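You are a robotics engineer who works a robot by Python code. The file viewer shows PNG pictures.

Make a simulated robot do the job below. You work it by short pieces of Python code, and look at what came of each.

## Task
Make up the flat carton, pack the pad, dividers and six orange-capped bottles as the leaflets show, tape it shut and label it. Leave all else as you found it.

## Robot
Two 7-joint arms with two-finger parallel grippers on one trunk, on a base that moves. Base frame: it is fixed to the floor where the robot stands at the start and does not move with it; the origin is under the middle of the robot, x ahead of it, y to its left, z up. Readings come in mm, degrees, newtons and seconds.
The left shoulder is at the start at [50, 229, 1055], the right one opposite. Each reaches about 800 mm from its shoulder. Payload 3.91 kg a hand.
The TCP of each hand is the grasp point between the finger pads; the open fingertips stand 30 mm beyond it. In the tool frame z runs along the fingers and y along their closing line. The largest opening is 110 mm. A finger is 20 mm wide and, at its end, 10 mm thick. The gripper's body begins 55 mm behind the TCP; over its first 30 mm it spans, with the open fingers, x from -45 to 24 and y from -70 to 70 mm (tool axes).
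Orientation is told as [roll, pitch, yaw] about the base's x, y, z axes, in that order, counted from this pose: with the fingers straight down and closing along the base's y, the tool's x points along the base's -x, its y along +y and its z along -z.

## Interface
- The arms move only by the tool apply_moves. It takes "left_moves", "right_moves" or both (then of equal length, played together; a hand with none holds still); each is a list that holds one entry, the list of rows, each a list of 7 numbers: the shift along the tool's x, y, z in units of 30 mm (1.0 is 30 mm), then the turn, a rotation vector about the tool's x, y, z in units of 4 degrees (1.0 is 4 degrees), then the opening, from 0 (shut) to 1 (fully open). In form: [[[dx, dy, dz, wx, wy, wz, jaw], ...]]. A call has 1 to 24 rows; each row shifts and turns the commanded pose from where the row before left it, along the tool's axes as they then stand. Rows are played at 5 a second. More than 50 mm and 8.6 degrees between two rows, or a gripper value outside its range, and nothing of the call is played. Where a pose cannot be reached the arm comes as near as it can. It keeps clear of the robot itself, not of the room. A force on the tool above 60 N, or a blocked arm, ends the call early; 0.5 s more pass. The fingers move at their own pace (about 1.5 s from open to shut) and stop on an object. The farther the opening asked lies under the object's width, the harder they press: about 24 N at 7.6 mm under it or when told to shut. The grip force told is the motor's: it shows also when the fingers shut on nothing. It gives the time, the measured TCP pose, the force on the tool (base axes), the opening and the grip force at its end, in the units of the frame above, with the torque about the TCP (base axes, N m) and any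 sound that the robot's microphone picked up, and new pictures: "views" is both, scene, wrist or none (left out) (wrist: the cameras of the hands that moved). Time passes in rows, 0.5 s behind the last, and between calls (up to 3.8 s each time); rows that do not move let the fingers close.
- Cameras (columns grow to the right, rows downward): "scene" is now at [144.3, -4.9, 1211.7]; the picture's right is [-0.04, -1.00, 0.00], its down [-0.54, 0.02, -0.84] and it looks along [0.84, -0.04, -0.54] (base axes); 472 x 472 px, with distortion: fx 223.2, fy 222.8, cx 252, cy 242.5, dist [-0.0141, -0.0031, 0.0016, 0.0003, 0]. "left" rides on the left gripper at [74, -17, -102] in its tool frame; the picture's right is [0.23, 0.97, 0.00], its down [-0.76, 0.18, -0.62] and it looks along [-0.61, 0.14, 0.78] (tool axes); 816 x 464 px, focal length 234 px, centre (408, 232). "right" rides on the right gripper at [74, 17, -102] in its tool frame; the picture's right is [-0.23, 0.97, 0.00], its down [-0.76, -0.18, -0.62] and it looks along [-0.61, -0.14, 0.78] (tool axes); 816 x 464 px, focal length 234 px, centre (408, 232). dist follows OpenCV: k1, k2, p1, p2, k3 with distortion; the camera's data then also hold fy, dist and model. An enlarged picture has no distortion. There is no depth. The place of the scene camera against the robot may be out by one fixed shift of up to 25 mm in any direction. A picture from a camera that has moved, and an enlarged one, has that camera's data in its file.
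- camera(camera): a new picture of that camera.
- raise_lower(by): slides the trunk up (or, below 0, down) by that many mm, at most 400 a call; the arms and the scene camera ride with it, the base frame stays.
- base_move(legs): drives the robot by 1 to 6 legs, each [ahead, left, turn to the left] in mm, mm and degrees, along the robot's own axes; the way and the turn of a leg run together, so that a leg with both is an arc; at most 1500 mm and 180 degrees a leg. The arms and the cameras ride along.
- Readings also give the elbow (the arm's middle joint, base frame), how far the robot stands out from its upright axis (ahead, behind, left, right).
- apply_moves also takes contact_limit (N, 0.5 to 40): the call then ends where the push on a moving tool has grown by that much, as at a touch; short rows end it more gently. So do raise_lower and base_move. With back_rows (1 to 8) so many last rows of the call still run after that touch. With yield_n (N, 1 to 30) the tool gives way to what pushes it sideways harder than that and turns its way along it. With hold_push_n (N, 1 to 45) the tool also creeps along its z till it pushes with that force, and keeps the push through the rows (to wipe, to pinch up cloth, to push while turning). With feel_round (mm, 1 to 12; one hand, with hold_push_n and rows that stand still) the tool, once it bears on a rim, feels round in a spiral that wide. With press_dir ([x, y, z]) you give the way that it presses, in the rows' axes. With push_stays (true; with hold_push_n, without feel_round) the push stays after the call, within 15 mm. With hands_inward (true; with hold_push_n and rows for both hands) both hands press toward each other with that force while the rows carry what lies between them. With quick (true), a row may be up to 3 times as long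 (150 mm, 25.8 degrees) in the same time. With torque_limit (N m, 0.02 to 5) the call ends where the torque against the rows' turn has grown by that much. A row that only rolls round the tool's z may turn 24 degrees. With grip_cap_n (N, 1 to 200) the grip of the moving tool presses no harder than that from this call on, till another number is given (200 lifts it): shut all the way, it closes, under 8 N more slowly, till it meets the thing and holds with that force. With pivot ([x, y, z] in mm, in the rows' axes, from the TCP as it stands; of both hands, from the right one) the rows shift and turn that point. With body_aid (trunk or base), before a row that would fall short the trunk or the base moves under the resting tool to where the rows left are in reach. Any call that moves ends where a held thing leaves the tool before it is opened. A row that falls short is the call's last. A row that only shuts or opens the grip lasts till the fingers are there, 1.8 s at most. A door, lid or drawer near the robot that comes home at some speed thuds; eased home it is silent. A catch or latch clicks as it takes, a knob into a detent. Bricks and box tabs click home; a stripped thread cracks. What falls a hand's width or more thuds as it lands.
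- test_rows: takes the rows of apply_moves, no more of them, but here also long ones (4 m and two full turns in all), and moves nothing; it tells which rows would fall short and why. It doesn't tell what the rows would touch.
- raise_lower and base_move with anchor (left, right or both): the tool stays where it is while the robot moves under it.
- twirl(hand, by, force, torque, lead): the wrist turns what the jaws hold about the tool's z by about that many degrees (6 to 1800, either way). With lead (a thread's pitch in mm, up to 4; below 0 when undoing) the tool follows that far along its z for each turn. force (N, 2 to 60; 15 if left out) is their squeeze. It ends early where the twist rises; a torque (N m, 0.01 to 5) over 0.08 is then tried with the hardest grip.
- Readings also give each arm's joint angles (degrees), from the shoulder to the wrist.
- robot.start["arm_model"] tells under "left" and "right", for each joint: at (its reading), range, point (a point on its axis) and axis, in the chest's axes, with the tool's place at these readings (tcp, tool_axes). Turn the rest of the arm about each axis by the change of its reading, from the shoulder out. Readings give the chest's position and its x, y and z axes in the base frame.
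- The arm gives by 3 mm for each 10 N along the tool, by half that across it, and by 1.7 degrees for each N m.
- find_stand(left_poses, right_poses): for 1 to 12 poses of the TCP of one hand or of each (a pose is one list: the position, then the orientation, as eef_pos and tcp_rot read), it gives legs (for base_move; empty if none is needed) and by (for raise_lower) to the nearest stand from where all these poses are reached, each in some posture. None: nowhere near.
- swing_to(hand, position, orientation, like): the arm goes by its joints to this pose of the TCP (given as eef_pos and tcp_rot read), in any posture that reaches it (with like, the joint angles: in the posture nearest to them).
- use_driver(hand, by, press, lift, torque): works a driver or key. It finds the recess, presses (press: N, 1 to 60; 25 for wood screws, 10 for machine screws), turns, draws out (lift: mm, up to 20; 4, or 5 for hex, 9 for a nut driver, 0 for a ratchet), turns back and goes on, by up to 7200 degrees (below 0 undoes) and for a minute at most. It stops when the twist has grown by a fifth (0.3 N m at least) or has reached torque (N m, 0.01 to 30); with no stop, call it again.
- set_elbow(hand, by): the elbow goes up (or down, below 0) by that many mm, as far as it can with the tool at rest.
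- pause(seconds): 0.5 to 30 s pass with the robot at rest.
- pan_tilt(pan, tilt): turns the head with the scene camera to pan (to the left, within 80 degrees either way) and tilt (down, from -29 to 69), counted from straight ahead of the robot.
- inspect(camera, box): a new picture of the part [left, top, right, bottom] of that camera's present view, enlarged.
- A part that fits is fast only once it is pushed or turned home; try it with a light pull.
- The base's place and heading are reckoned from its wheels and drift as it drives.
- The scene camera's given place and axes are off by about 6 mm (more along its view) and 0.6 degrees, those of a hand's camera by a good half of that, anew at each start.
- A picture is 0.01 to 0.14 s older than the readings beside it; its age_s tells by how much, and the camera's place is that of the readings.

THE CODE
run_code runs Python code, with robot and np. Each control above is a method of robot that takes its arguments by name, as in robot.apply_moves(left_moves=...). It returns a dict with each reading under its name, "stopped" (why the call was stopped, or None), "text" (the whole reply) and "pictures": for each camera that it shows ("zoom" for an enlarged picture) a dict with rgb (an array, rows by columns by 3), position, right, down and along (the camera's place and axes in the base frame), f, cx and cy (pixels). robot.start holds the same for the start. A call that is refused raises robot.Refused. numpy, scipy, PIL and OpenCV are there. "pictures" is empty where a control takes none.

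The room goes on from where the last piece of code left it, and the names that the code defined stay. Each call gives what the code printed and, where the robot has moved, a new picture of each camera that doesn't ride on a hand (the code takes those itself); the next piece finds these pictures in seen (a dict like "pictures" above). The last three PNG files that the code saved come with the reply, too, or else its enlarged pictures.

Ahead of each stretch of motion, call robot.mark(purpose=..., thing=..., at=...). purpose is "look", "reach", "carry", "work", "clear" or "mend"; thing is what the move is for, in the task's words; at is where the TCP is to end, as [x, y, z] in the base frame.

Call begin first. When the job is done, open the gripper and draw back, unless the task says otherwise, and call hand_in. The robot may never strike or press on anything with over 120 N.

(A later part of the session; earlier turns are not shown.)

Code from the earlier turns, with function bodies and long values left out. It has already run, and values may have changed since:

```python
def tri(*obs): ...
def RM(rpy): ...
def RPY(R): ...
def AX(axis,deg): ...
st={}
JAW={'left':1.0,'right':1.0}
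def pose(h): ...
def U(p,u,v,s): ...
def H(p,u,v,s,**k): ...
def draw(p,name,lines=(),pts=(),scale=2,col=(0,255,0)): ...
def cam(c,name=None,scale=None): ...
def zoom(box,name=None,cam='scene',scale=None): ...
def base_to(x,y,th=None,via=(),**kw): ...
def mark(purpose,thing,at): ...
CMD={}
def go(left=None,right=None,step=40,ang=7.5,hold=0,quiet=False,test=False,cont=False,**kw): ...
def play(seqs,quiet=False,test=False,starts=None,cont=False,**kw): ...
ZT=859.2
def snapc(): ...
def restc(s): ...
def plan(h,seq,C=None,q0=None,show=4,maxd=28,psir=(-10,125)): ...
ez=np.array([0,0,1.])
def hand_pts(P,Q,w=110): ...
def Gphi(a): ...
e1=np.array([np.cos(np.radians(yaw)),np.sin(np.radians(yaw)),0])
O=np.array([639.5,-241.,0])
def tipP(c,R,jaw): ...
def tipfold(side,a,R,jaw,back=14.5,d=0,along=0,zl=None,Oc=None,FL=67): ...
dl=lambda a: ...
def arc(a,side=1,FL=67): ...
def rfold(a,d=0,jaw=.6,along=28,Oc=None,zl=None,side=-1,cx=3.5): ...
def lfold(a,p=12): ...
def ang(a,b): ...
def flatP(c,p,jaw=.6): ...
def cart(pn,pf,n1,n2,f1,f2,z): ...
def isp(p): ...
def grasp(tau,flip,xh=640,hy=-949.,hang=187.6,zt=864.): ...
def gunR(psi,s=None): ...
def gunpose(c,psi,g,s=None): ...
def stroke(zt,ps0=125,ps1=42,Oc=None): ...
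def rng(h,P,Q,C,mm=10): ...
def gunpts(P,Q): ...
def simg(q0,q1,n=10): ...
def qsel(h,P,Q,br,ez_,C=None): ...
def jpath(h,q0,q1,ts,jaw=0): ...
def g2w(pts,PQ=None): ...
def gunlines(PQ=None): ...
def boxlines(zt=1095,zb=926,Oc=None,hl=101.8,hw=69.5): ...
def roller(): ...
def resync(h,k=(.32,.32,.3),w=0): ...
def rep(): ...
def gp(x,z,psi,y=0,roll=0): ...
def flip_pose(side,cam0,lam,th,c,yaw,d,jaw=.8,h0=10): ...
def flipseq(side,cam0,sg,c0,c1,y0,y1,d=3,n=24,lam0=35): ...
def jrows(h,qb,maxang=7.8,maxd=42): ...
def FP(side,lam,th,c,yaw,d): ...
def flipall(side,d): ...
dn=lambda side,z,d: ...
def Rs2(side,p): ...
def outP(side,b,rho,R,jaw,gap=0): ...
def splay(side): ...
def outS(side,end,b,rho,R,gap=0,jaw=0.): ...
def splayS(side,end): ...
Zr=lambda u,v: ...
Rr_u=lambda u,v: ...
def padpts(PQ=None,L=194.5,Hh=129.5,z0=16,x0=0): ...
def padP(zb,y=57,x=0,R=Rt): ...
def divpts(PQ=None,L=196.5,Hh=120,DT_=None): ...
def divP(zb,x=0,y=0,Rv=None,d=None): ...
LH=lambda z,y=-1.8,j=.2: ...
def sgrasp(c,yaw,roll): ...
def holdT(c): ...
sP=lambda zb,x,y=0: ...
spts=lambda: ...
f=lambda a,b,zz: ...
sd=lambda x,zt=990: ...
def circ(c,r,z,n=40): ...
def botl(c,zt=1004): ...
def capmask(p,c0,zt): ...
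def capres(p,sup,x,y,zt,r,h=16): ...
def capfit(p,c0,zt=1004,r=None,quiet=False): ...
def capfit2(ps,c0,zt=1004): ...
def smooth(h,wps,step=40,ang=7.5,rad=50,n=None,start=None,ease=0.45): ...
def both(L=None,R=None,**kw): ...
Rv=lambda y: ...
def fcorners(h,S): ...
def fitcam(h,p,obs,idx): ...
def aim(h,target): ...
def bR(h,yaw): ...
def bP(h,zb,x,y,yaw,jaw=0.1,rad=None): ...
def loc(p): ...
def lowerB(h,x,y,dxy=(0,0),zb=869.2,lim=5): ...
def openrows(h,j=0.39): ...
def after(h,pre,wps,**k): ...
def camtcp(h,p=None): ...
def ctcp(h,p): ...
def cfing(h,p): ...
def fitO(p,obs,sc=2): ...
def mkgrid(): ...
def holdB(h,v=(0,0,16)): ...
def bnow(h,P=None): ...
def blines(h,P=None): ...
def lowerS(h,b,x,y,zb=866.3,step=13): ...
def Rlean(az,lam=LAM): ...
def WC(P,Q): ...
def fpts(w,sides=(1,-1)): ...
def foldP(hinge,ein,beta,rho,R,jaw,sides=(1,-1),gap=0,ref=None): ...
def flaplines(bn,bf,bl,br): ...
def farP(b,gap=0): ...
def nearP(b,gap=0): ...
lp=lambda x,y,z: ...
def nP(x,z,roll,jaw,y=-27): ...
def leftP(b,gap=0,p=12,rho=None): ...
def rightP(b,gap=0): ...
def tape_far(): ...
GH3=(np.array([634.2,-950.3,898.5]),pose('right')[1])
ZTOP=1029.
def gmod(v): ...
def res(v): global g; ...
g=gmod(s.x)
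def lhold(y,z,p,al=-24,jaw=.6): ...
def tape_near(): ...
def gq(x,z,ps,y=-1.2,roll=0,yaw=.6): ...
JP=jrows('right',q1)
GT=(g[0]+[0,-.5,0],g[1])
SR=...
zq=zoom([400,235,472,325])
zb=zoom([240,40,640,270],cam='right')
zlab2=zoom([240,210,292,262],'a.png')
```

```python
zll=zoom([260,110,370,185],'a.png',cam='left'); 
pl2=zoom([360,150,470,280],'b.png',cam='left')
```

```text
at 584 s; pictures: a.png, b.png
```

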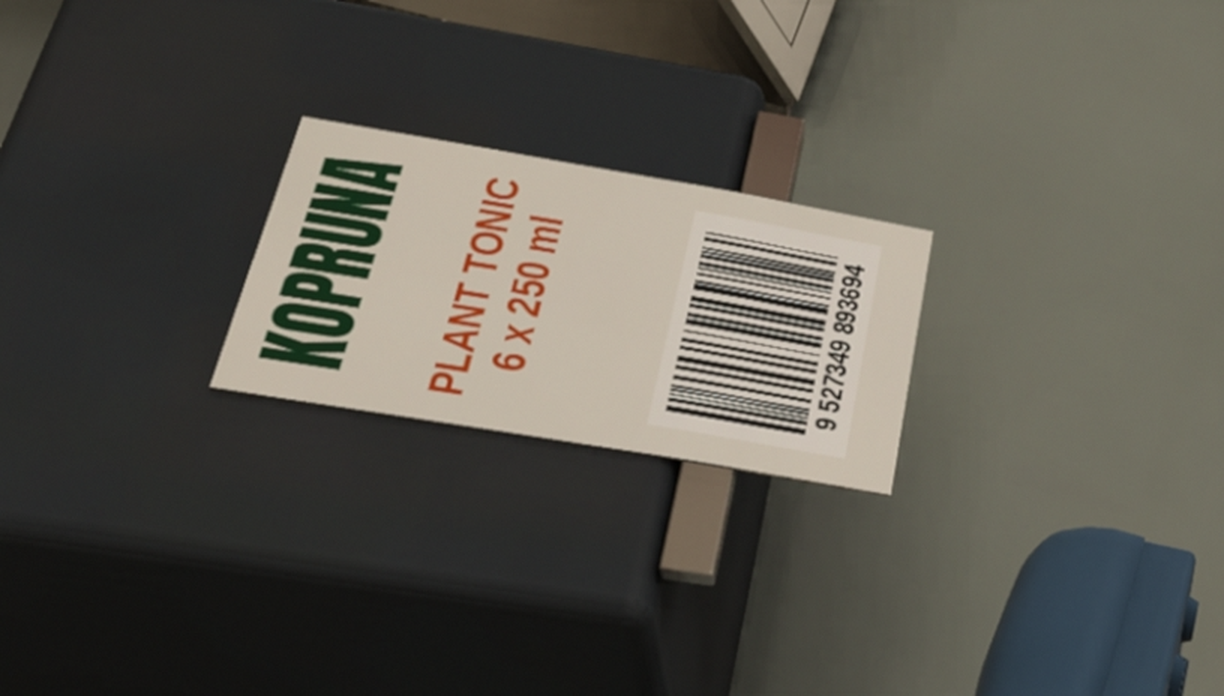

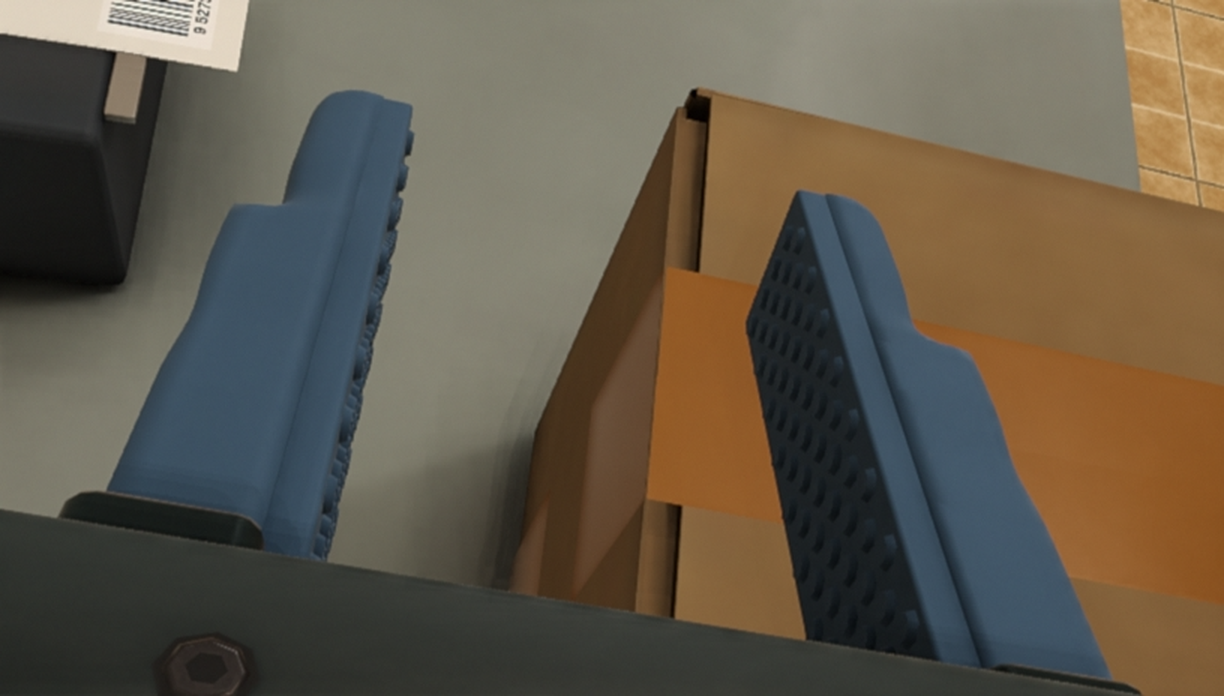

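```python
obs={'FL':((335,696),(891,494)),'FR':((695,676),(933,232)),'RL':((280,279),(210,386)),'RR':((607,263),(303,116)),'barLf':((193,592),(714,574)),'barLr':((191,561),(661,568)),'barRf':((797,561),(803,119)),'bcL':((365,655),(846,458)),'bcR':((651,640),(882,245)),'bc2L':((348,522),(648,424)),'bc2R':((626,506),(695,211))}
LB={}
for k,(a_,b_) in obs.items():
    LB[k],e=tri(U(zlab2,*a_,2),U(zll,*b_,1.5)); print(k,np.round(LB[k],1),e)
print(np.linalg.norm(LB['FL']-LB['FR']),np.linalg.norm(LB['FL']-LB['RL']),np.linalg.norm(LB['FR']-LB['RR']),ang(LB['FL'],LB['RL']),ang(LB['FR'],LB['RR']),ang(LB['FR'],LB['FL'])-90)
print('disp base',H(zlab2,140,850,2,z=ZT),H(zlab2,797,814,2,z=ZT))
Pt=H(pl2,590,415,1.5,x=(O+e1*102.2)[0]); print('far tape end',loc(Pt))
```

```text
FL [ 845.4 -404.   933.6] [0.6, 0.6]
FR [ 849.5 -461.6  933.2] [0.5, 0.5]
RL [ 943.8 -396.8  935.5] [0.4, 0.4]
RR [ 948.2 -454.6  935. ] [0.3, 0.3]
barLf [ 867.5 -381.4  934.7] [0.4, 0.4]
barLr [ 875.3 -381.1  934. ] [0.4, 0.4]
barRf [ 875.1 -480.6  933.4] [0.4, 0.4]
bcL [ 853.4 -408.9  934.3] [0.4, 0.4]
bcR [ 856.7 -455.1  934.2] [0.5, 0.5]
bc2L [ 883.2 -407.   935. ] [0.4, 0.4]
bc2R [ 886.8 -453.2  934.7] [0.2, 0.2]
57.764469073522015 98.72578329184464 98.88618881945612 4.179139711201506 4.046352329365623 4.14435367070142
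disp base [ 876.99 -371.4   859.2 ] [ 884.7  -489.05  859.2 ]
far tape end [103.02 -33.52 947.29]
at 584 s; pictures: none, as the robot has not moved
```

```python
def Rlab(yaw,p):
    zt=AX(ez,yaw)@np.array([np.cos(np.radians(p)),0,-np.sin(np.radians(p))]); xt=AX(ez,yaw)@np.array([0,-1.,0])
    return np.stack([xt,np.cross(zt,xt),zt],1)
LE=(LB['FL']+LB['FR'])/2; LE[2]=932.5; la=AX(ez,4.1)@np.array([1.,0,0])
RLb=Rlab(4.1,4); gL=LE+la*18-RLb[:,2]*30
P,Q=CMD['right']; P=P-ez*1.2
pre=[(P,Q,0),(P,Q,.28),(P,Q,.42)]
SR=after('right',pre,[(P-Q[:,2]*70,Q,.45,30),([690,-830,1060],RM([0,5,30]),.4),([735,-600,1060],Rlab(14,52),.3),(gL-la*52+ez*45,Rlab(6,12),.22,30),(gL-la*42+ez*3,RLb,.2)],step=42,ang=8)
m,path=plan('right',SR+[(gL,RLb,.2),(gL+ez*60-la*30,Rlab(4,8),0),(gL+ez*150-la*60,Rlab(0,11),0)],q0=st['right_joint angles'],show=3,psir=(20,125))
for s in SR[::2]:
    hp=hand_pts(s[0],s[1],s[2]*110); print(np.round(s[0]),'low',np.round(hp[hp[:,2].argmin()]),'maxy',np.round(hp[hp[:,1].argmax()]),'maxx',np.round(hp[hp[:,0].argmax()]))
_=play({'right':SR},cont=True,test=True)
```

```text
0 [ 633. -950.  899.] q [ 70  64 -99  62  90 -90 -10] m 24 elb [ 462. -902. 1205.] wr [ 725. -937. 1064.]
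3 [ 642. -949.  914.] q [  82   63 -116   61   98  -88  -10] m 27 elb [ 476. -898. 1230.] wr [ 734. -936. 1080.]
6 [ 676. -899.  999.] q [ 100   67 -120   79   97  -90   -7] m 24 elb [ 455. -911. 1275.] wr [ 738. -885. 1178.]
9 [ 692. -822. 1054.] q [ 108   73 -115  101   91  -86   -7] m 29 elb [ 426. -922. 1287.] wr [ 701. -808. 1243.]
12 [ 704. -756. 1060.] q [ 104   72 -109  114   81  -79  -10] m 30 elb [ 433. -920. 1283.] wr [ 671. -740. 1246.]
15 [ 717. -693. 1060.] q [  95   69 -101  122   68  -73  -16] m 21 elb [ 451. -913. 1269.] wr [ 644. -685. 1235.]
18 [ 730. -627. 1059.] q [ 86  64 -95 127  53 -67 -22] m 17 elb [ 475. -900. 1249.] wr [ 625. -642. 1217.]
21 [ 754. -536. 1028.] q [ 71  49 -95 125  15 -68  -7] m 18 elb [ 528. -850. 1189.] wr [ 603. -563. 1140.]
24 [ 782. -447.  980.] q [ 53  27 -94 106 -26 -75   7] m 38 elb [ 547. -756. 1090.] wr [ 598. -467. 1025.]
27 [ 836. -434.  935.] q [ 47  18 -91  81 -44 -67  18] m 40 elb [ 539. -707. 1055.] wr [ 647. -447.  948.]
29 [ 776. -438. 1085.] q [ 51  23 -79 115 -23 -88 -10] m 27 elb [ 552. -734. 1082.] wr [ 589. -438. 1121.]
min margin 16 
[ 633. -950.  899.] low [ 626. -941.  867.] maxy [ 702. -870.  991.] maxx [ 725. -937.  972.]
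[ 633. -950.  899.] low [ 623. -918.  867.] maxy [ 702. -870.  991.] maxx [ 725. -937.  972.]
[ 658. -945.  943.] low [ 657. -980.  912.] maxy [ 726. -865. 1037.] maxx [ 750. -933. 1018.]
[ 676. -899.  999.] low [ 685. -931.  967.] maxy [ 717. -816. 1106.] maxx [ 757. -951. 1103.]
[ 687. -846. 1043.] low [ 706. -872. 1011.] maxy [ 692. -765. 1158.] maxx [ 756. -889. 1157.]
[ 696. -799. 1059.] low [ 685. -771. 1026.] maxy [ 666. -721. 1172.] maxx [ 758. -833. 1118.]
[ 704. -756. 1060.] low [ 680. -749. 1024.] maxy [ 643. -685. 1165.] maxx [ 764. -774. 1128.]
[ 713. -714. 1060.] low [ 693. -713. 1022.] maxy [ 624. -657. 1153.] maxx [ 765. -716. 1136.]
[ 721. -671. 1060.] low [ 708. -677. 1020.] maxy [ 680. -626. 1162.] maxx [ 762. -659. 1142.]
[ 730. -627. 1059.] low [ 725. -636. 1018.] maxy [ 693. -587. 1110.] maxx [ 770. -634. 1049.]
[ 745. -567. 1043.] low [ 747. -556. 1004.] maxy [ 693. -532. 1084.] maxx [ 786. -568. 1041.]
[ 763. -505. 1013.] low [ 777. -493.  978.] maxy [ 704. -469. 1041.] maxx [ 802. -509. 1020.]
[ 782. -447.  980.] low [ 710. -431.  925.] maxy [ 719. -409.  994.] maxx [ 817. -453.  995.]
[ 794. -437.  938.] low [ 736. -465.  872.] maxy [ 731. -396.  942.] maxx [ 826. -444.  956.]
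every row is in reach
at 584 s; pictures: scene
```

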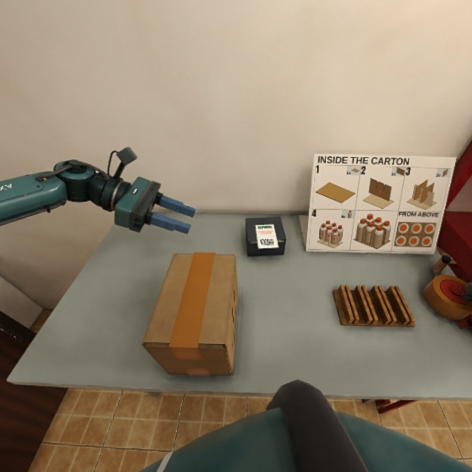

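```python
SR=after('right',pre,[(P-Q[:,2]*70,Q,.45,30),([690,-830,1060],RM([0,5,30]),.4),([735,-600,1060],Rlab(14,52),.3),(gL-la*52+ez*42,Rlab(6,11),.22)],step=42,ang=8)
mark('clear','tape gun',P-Q[:,2]*70)
r=both(None,SR[:6],quiet=True)
mark('reach','label',gL)
r=both(None,SR[6:])
pr=cam('right'); Pc=ctcp('right',pr); print(Pc,CMD['right'][0])
CMD['right']=((Pc+pose('right')[0])/2,pose('right')[1])
r=both(None,smooth('right',[(gL-la*42+ez*2,RLb,.2)],step=14))
zr=zoom([300,90,560,290],cam='right'); Pc=ctcp('right',zr); print(Pc,CMD['right'][0])
lab=[LB[k] for k in('FL','FR','RR','RL','FL')]
draw(zr,'a.png',[lab]+cfing('right',zr),scale=1.6)
zq=zoom([400,235,472,325]); draw(zq,'b.png',gunlines(g),scale=1.5)
```

```text
right p [782.4, -435.4, 973.8] rot [-78.9, 0.2, 96.2] F [0.5, -1.1, 0.3] M [-0.03, -0.02, 0.0] w 24.2 g 0.0 elb [520, -744, 1047] q [44, 25, -84, 104, -34, -71, 1]
[ 781.86 -435.14  974.96] [ 783.69 -437.38  976.59]
right p [794.8, -437.8, 937.1] rot [-85.8, 0.1, 93.9] F [0.3, 0.1, 0.5] M [0.03, 0.0, 0.03] w 22.0 g 0.1 elb [511, -726, 1029] q [40, 22, -86, 92, -47, -70, 12]
[ 793.73 -437.02  937.75] [ 793.66 -436.66  936.59]
at 592 s; pictures: scene, a.png, b.png
```

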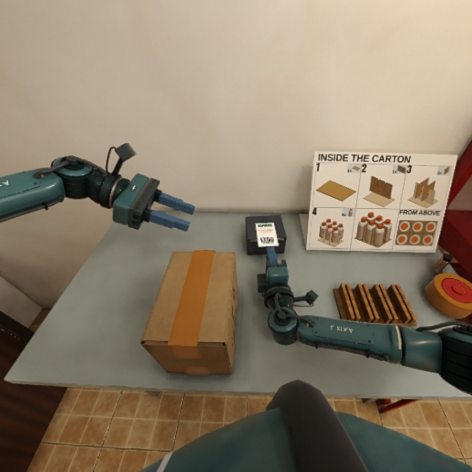

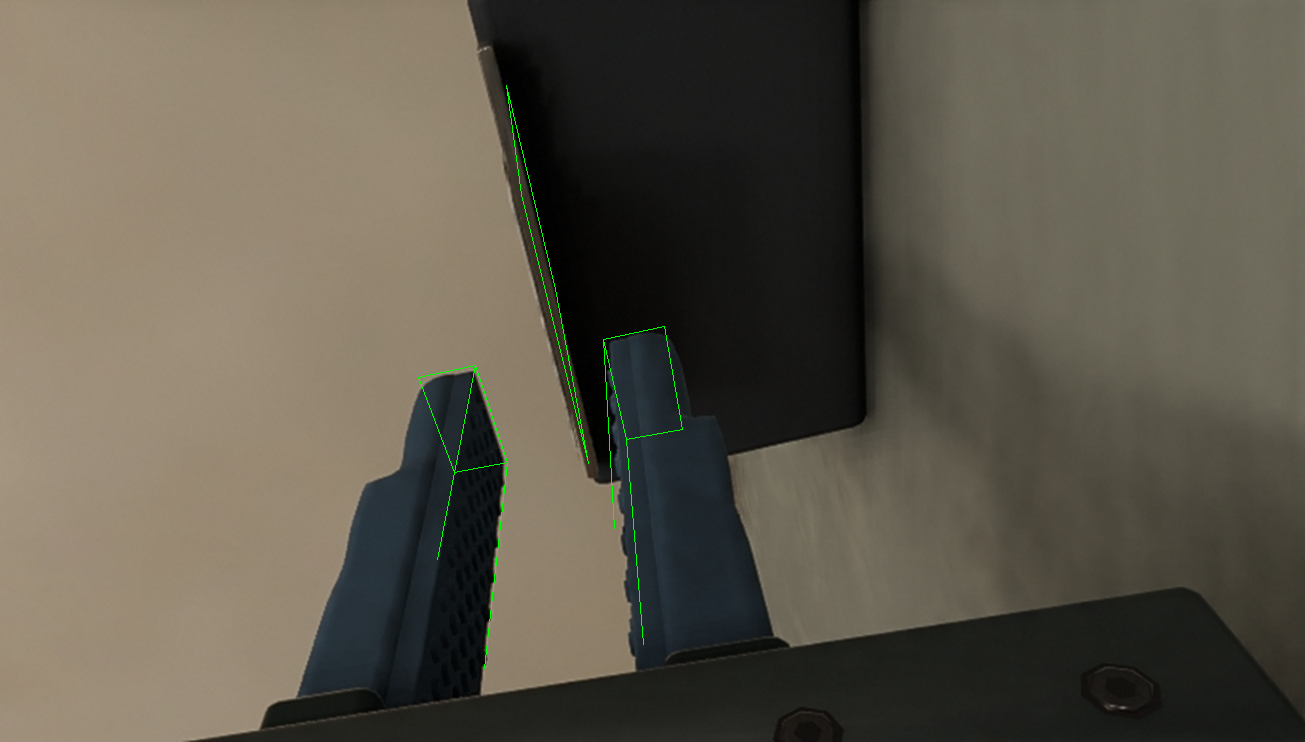

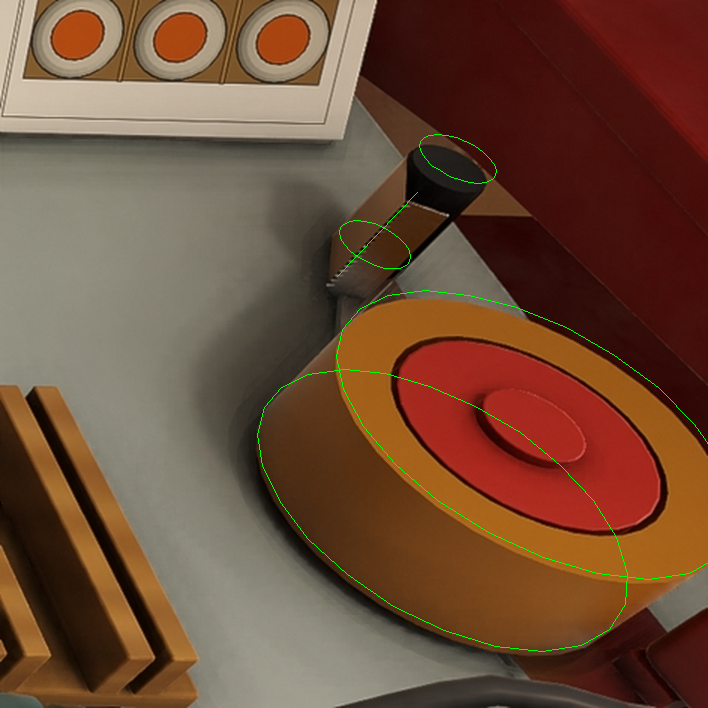

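```python
zr=zoom([350,90,450,230],cam='right'); draw(zr,'a.png',[],[LB[k] for k in('FL','FR','barLf','barRf')],scale=1.6)
zs=zoom([240,210,300,270]); draw(zs,'b.png',[lab]+cfing('right',zr),scale=2)
zl=zoom([260,110,400,200],cam='left'); draw(zl,'c.png',[lab]+cfing('right',zr),scale=1.5)
```

```text
at 592 s; pictures: a.png, b.png, c.png
```

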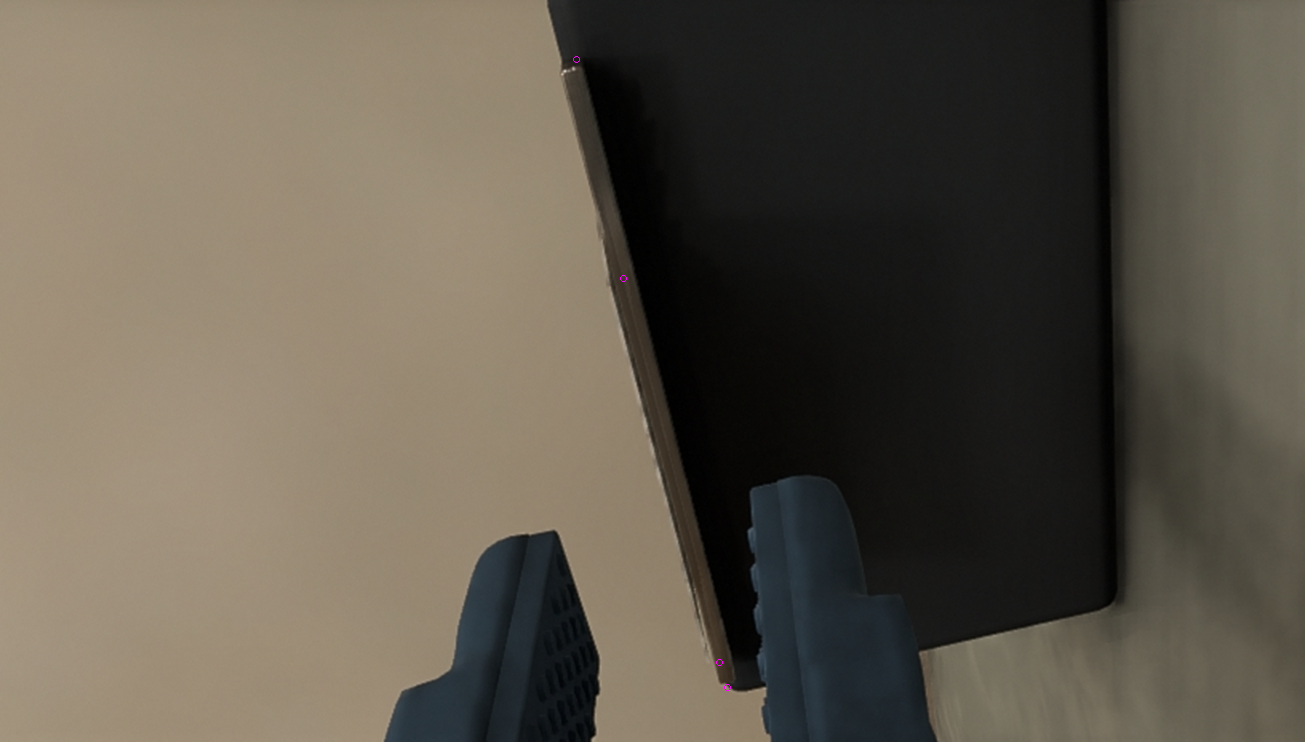

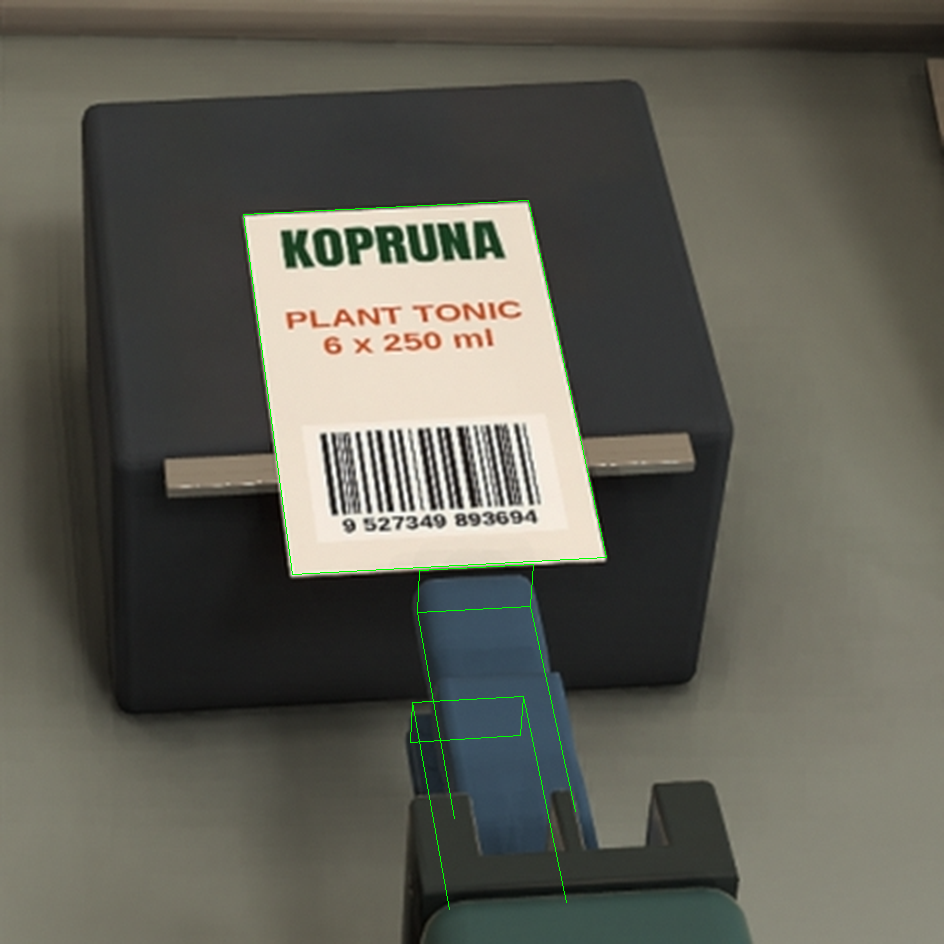

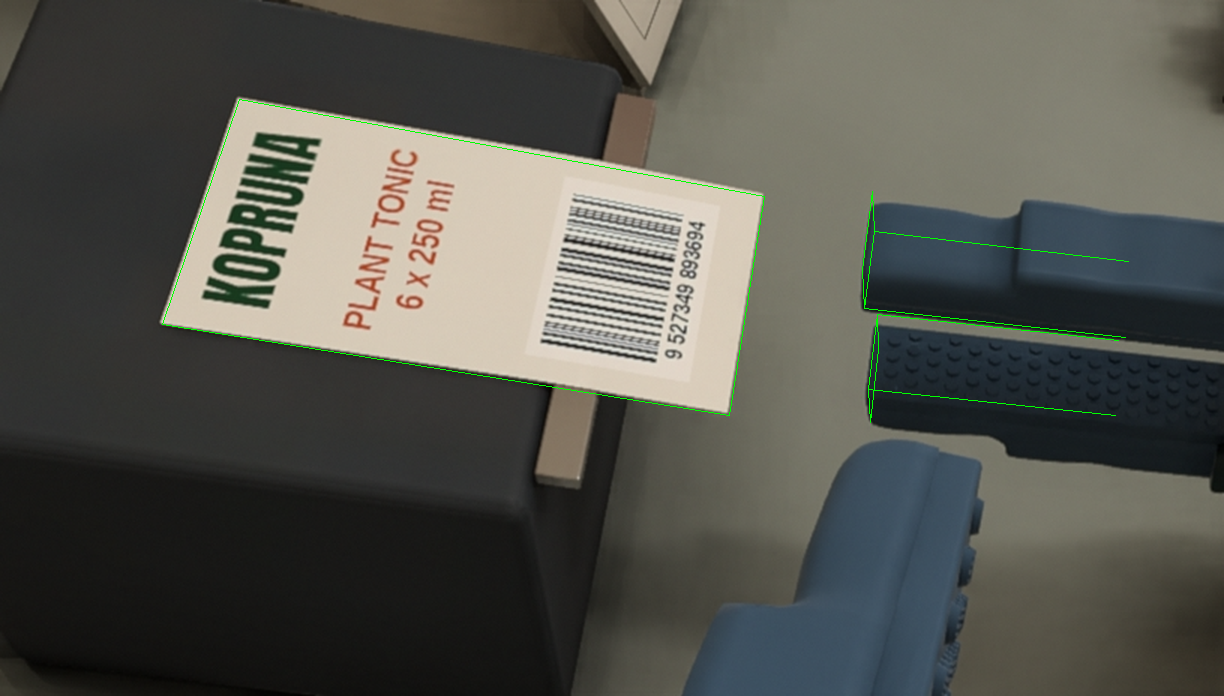

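```python
P,Q=CMD['right']; gL=P+la*42-ez*1.0
r=go(right=[(gL,Q,.17)],step=12,cont=True,contact_limit=3)
zr=zoom([350,120,450,260],cam='right'); draw(zr,'a.png',[],[],scale=1.6)
if not r['stopped']:
    r=both(None,[(gL,Q,0.06),(gL,Q,0),(gL,Q,0)])
zr=zoom([350,120,450,260],'b.png',cam='right')
zl=zoom([260,110,400,200],cam='left'); draw(zl,'c.png',[lab]+cfing('right',zr),scale=1.5)
```

```text
right p [836.9, -435.1, 936.9] rot [-85.8, -0.2, 93.8] F [-0.1, -0.2, 0.3] M [-0.03, 0.02, 0.0] w 19.2 g 0.1 elb [529, -710, 1039] q [44, 18, -85, 83, -45, -64, 14]
right p [836.4, -435.0, 937.6] rot [-86.1, -0.1, 93.9] F [-1.1, -0.1, 3.2] M [-0.05, -0.16, -0.04] w 0.1 g 24.1 elb [529, -710, 1039] q [44, 18, -85, 83, -46, -64, 14]
at 595 s; pictures: scene, a.png, b.png, c.png
```

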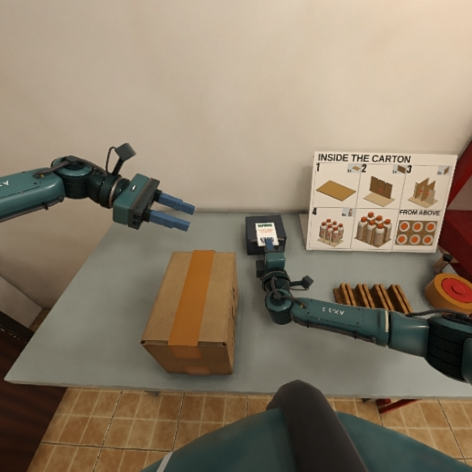

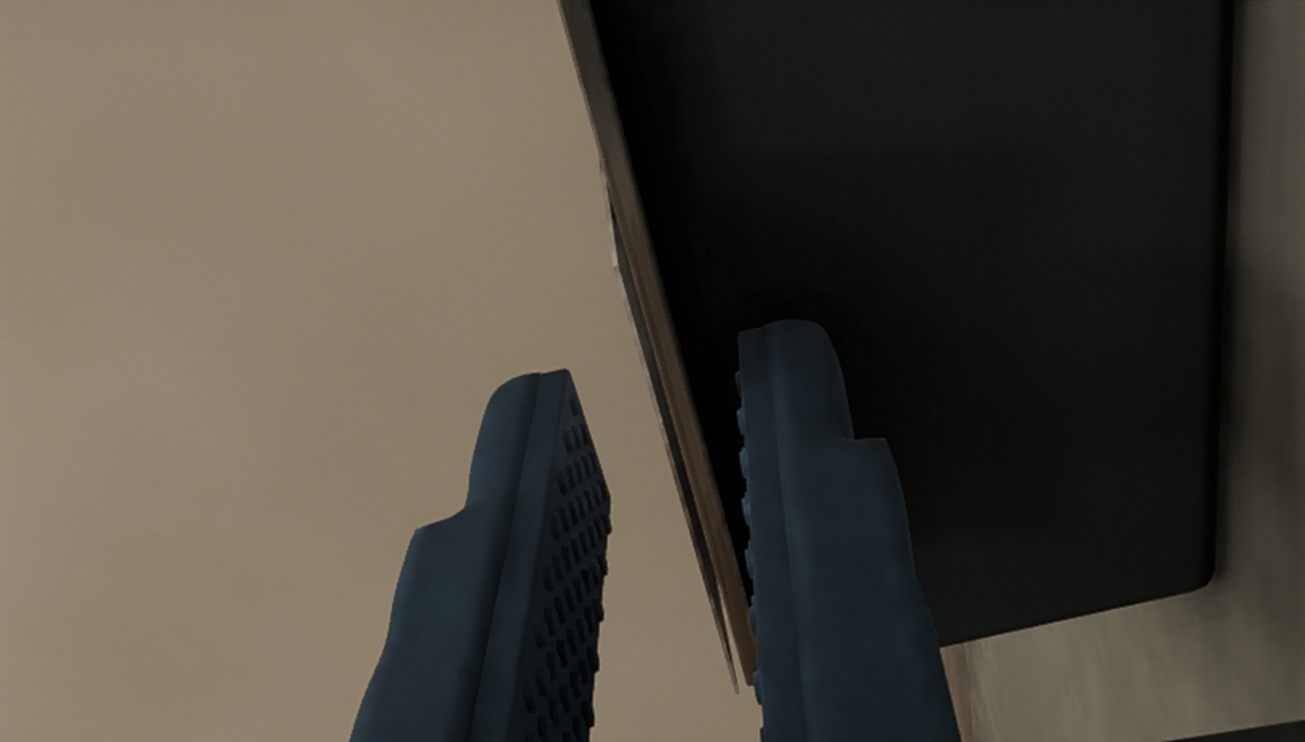

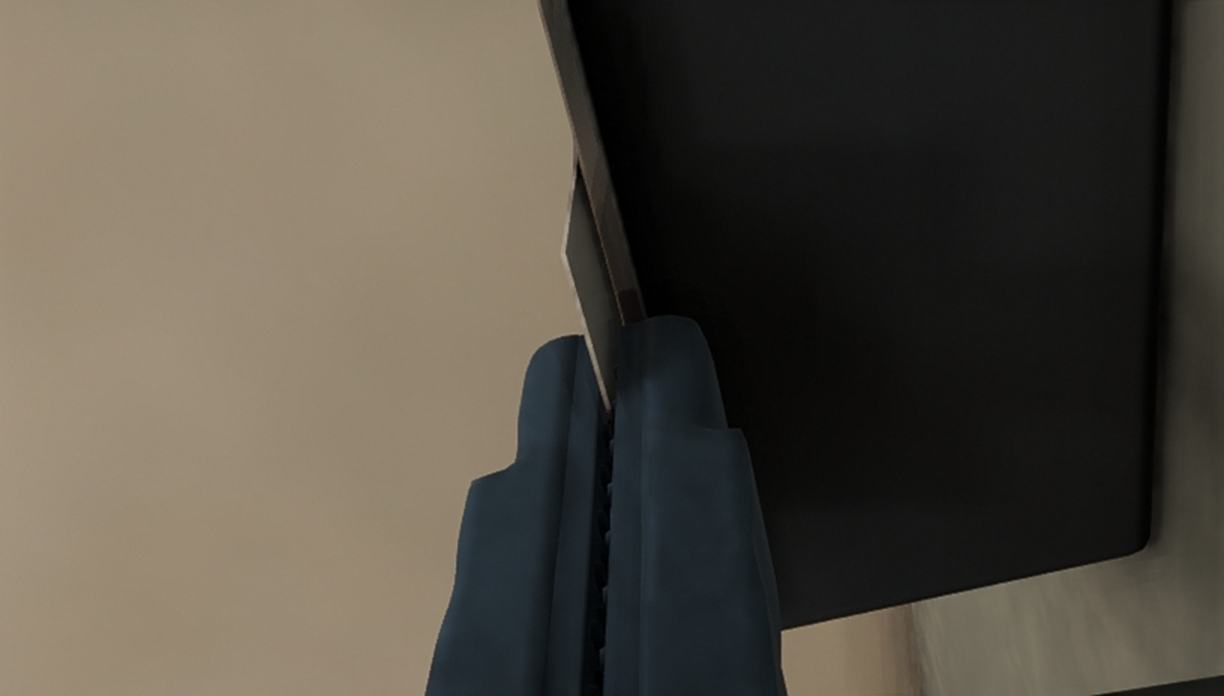

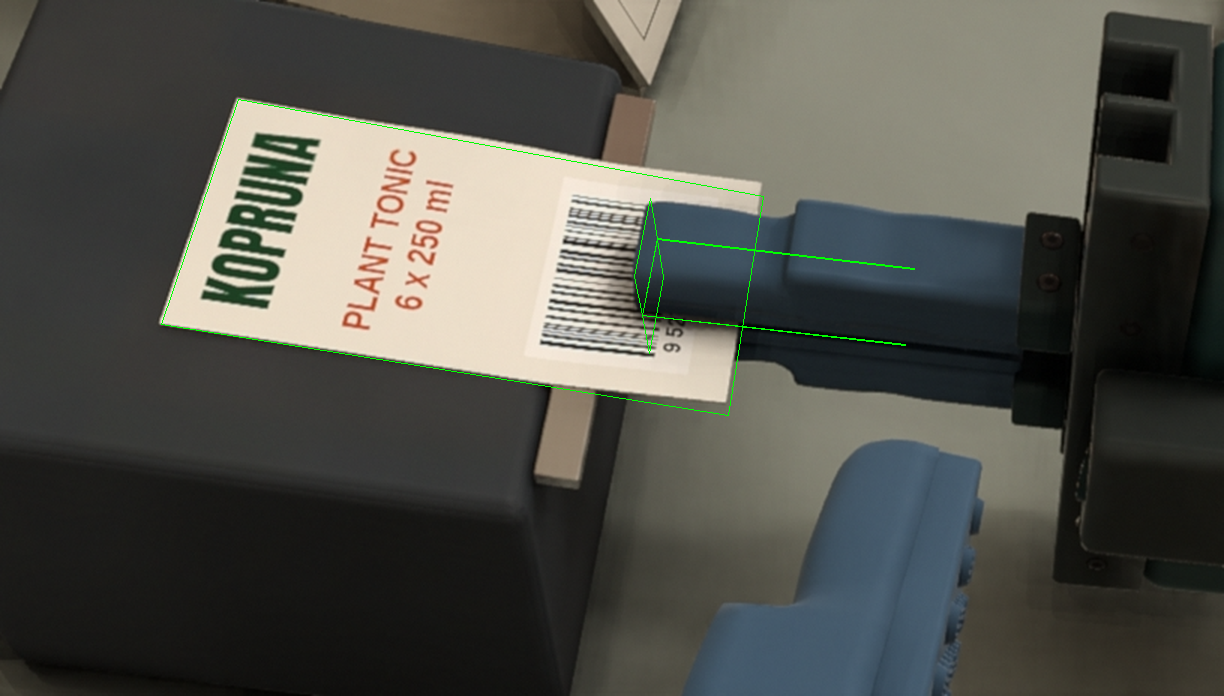

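```python
P,Q=CMD['right']; tip0=P+Q[:,2]*30
mark('carry','label',lp(-60,-35,1050))
SR=[tipP(tip0+ez*z_+la*x_,Rlab(4.1,p_),0) for z_,x_,p_ in((3,0,5.5),(7,.4,7.5),(12,1,9.5),(18,2,11),(25,3.5,12),(32,5,12))]
r=both(None,SR,contact_limit=9)
zr=zoom([300,20,520,260],'b.png',cam='right')
zl=zoom([250,90,410,200],cam='left'); draw(zl,'c.png',[lab],scale=1.5)
```

```text
right p [840.4, -433.8, 972.9] rot [-77.9, -0.3, 94.2] F [0.1, -0.4, 0.6] M [-0.01, 0.0, -0.01] w 0.1 g 23.6 elb [540, -721, 1056] q [47, 21, -81, 92, -29, -65, 1]
at 597 s; pictures: scene, b.png, c.png
```

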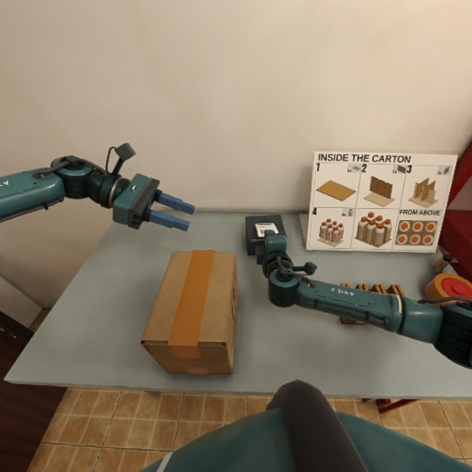

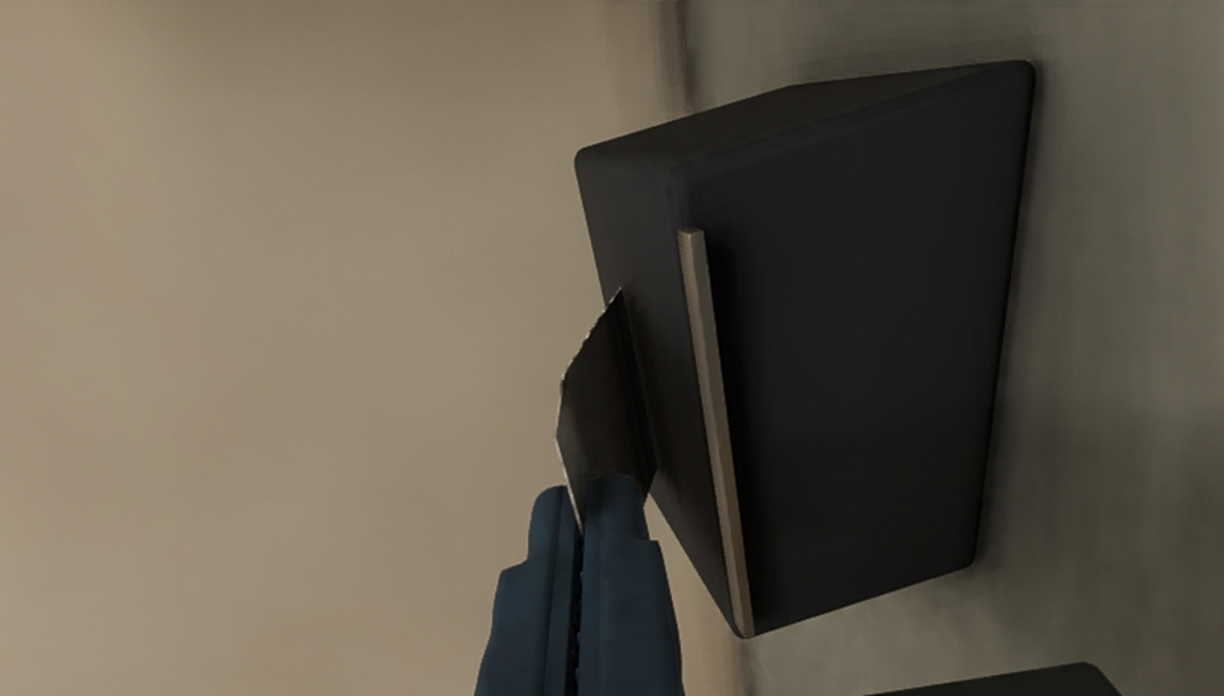

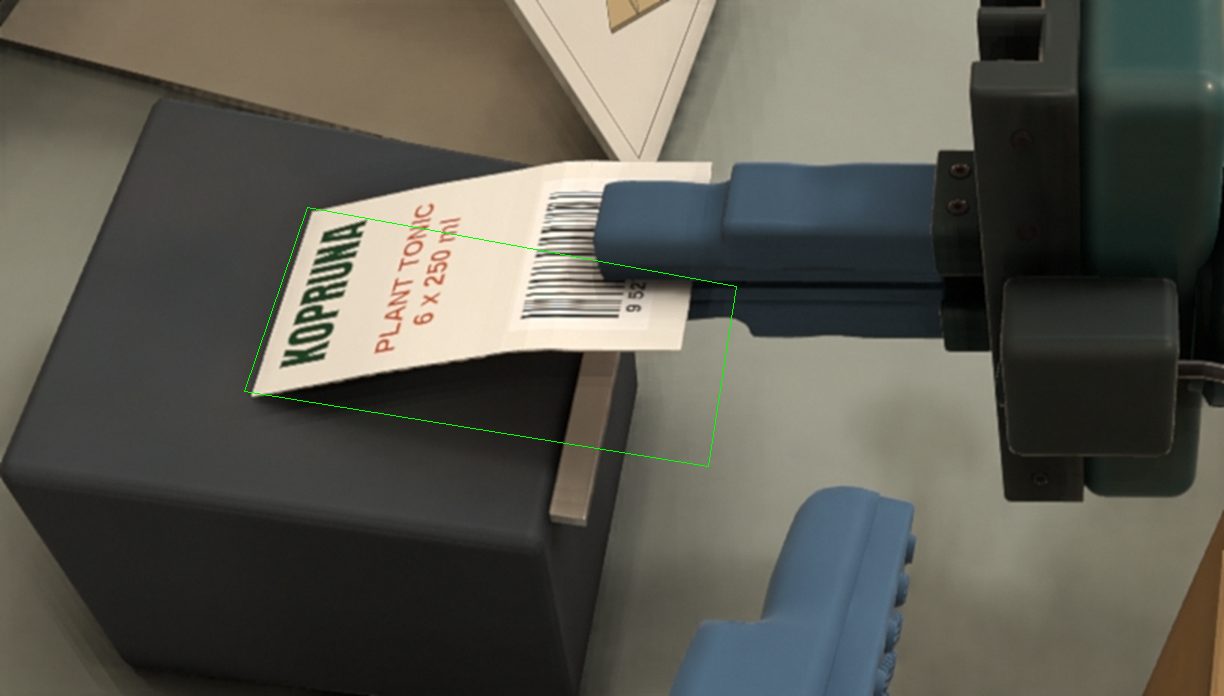

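```python
P,Q=CMD['right']
r=both(None,smooth('right',[(P+ez*30,Q,0)],step=9),contact_limit=6)
if not r['stopped']:
    r=both(None,smooth('right',[(P+ez*70,Q,0,30),(P+ez*150+[-50,0,0],Rlab(0,8),0)],step=26))
zr=zoom([300,60,520,290],'b.png',cam='right')
zl=cam('left','c.png')
```

```text
right p [842.5, -434.9, 1002.6] rot [-77.9, -0.3, 94.2] F [0.4, -0.4, -0.1] M [0.02, 0.02, 0.03] w 0.1 g 23.1 elb [548, -727, 1070] q [50, 22, -80, 96, -25, -67, -2]
right p [792.8, -437.2, 1121.8] rot [-81.9, -0.1, 90.0] F [-0.3, 0.3, 0.0] M [0.0, 0.02, 0.02] w 0.1 g 23.8 elb [564, -731, 1091] q [56, 22, -76, 115, -20, -88, -13]
at 601 s; pictures: scene, b.png, c.png
```

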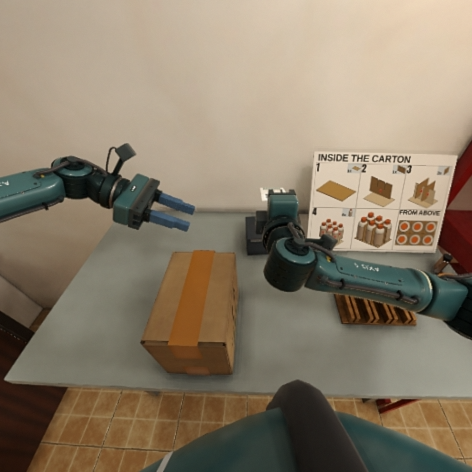

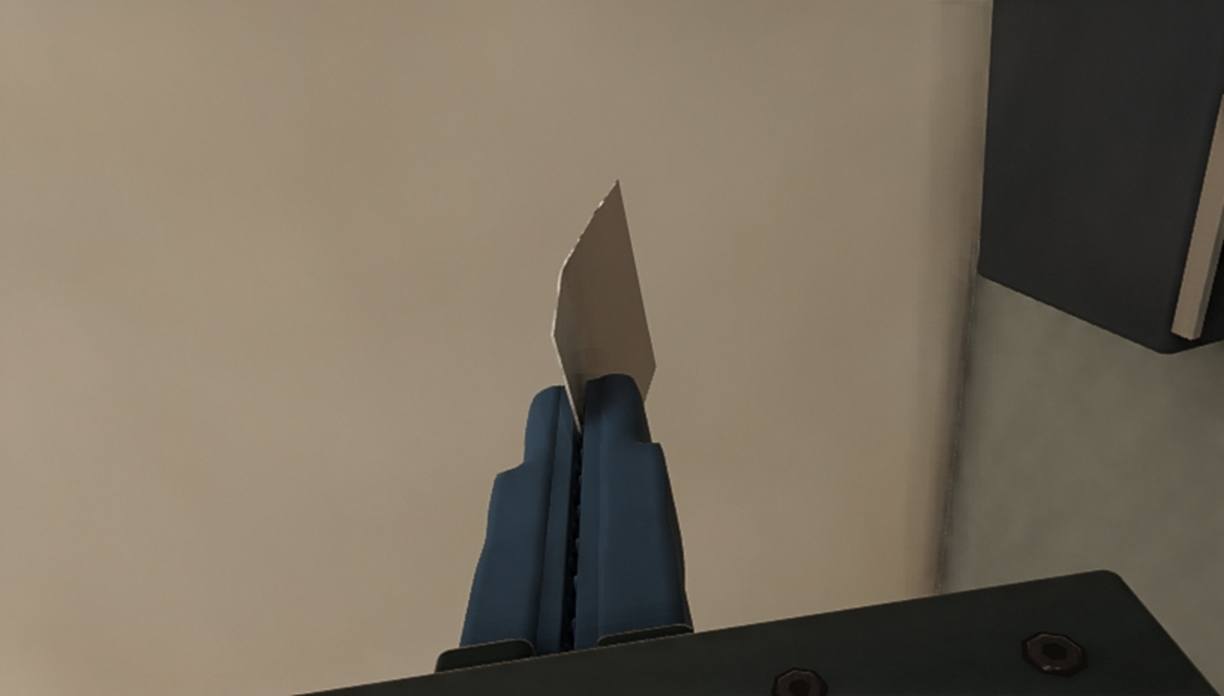

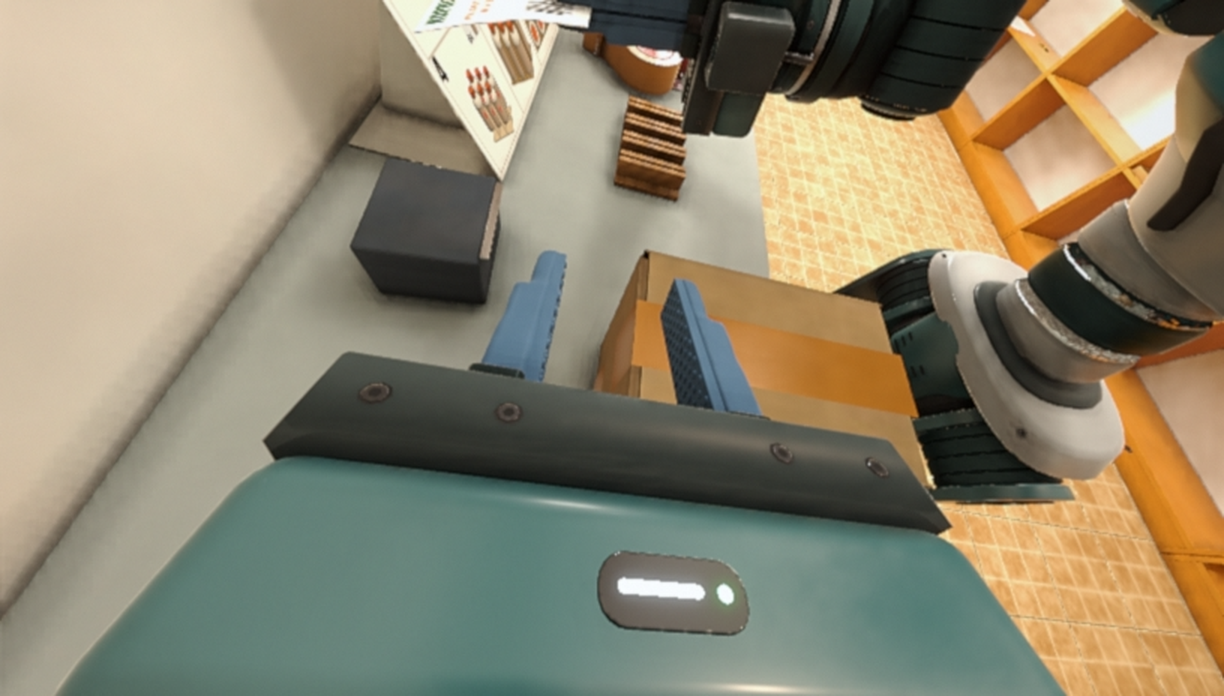

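```python
import inspect as _insp
print(pose('left'), pose('right'))
print(CMD, JAW)
```

```text
(array([ 772.6, -229.5, 1110.7]), array([[-0.01, -1.  , -0.02],
       [-0.43,  0.02, -0.9 ],
       [ 0.9 ,  0.  , -0.43]])) (array([ 792.8, -437.2, 1121.8]), array([[-0.  , -0.14,  0.99],
       [-1.  ,  0.  ,  0.  ],
       [-0.  , -0.99, -0.14]]))
{'left': (array([ 771.5 , -229.76, 1111.68]), array([[-0.01, -1.  , -0.02],
       [-0.42,  0.02, -0.91],
       [ 0.91, -0.  , -0.42]])), 'right': (array([ 791.12, -433.26, 1121.74]), array([[ 0.  , -0.14,  0.99],
       [-1.  , -0.  ,  0.  ],
       [-0.  , -0.99, -0.14]]))} {'left': 0.4, 'right': 0.0}
at 601 s; pictures: none, as the robot has not moved
```

```python
ps=cam('scene','s.png'); pr=cam('right','r.png')
print(st['robot x, y, heading'], st['chest position'])
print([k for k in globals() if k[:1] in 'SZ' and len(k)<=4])
```

```text
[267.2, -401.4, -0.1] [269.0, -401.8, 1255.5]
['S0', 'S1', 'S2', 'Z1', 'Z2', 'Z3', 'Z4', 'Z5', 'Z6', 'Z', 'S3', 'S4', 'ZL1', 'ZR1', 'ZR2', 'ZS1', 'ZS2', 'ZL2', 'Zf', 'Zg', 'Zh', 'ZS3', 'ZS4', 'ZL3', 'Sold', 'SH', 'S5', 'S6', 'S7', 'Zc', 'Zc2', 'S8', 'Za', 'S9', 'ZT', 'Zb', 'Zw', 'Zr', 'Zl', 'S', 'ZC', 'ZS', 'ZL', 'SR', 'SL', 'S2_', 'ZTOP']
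at 601 s; pictures: s.png, r.png
```

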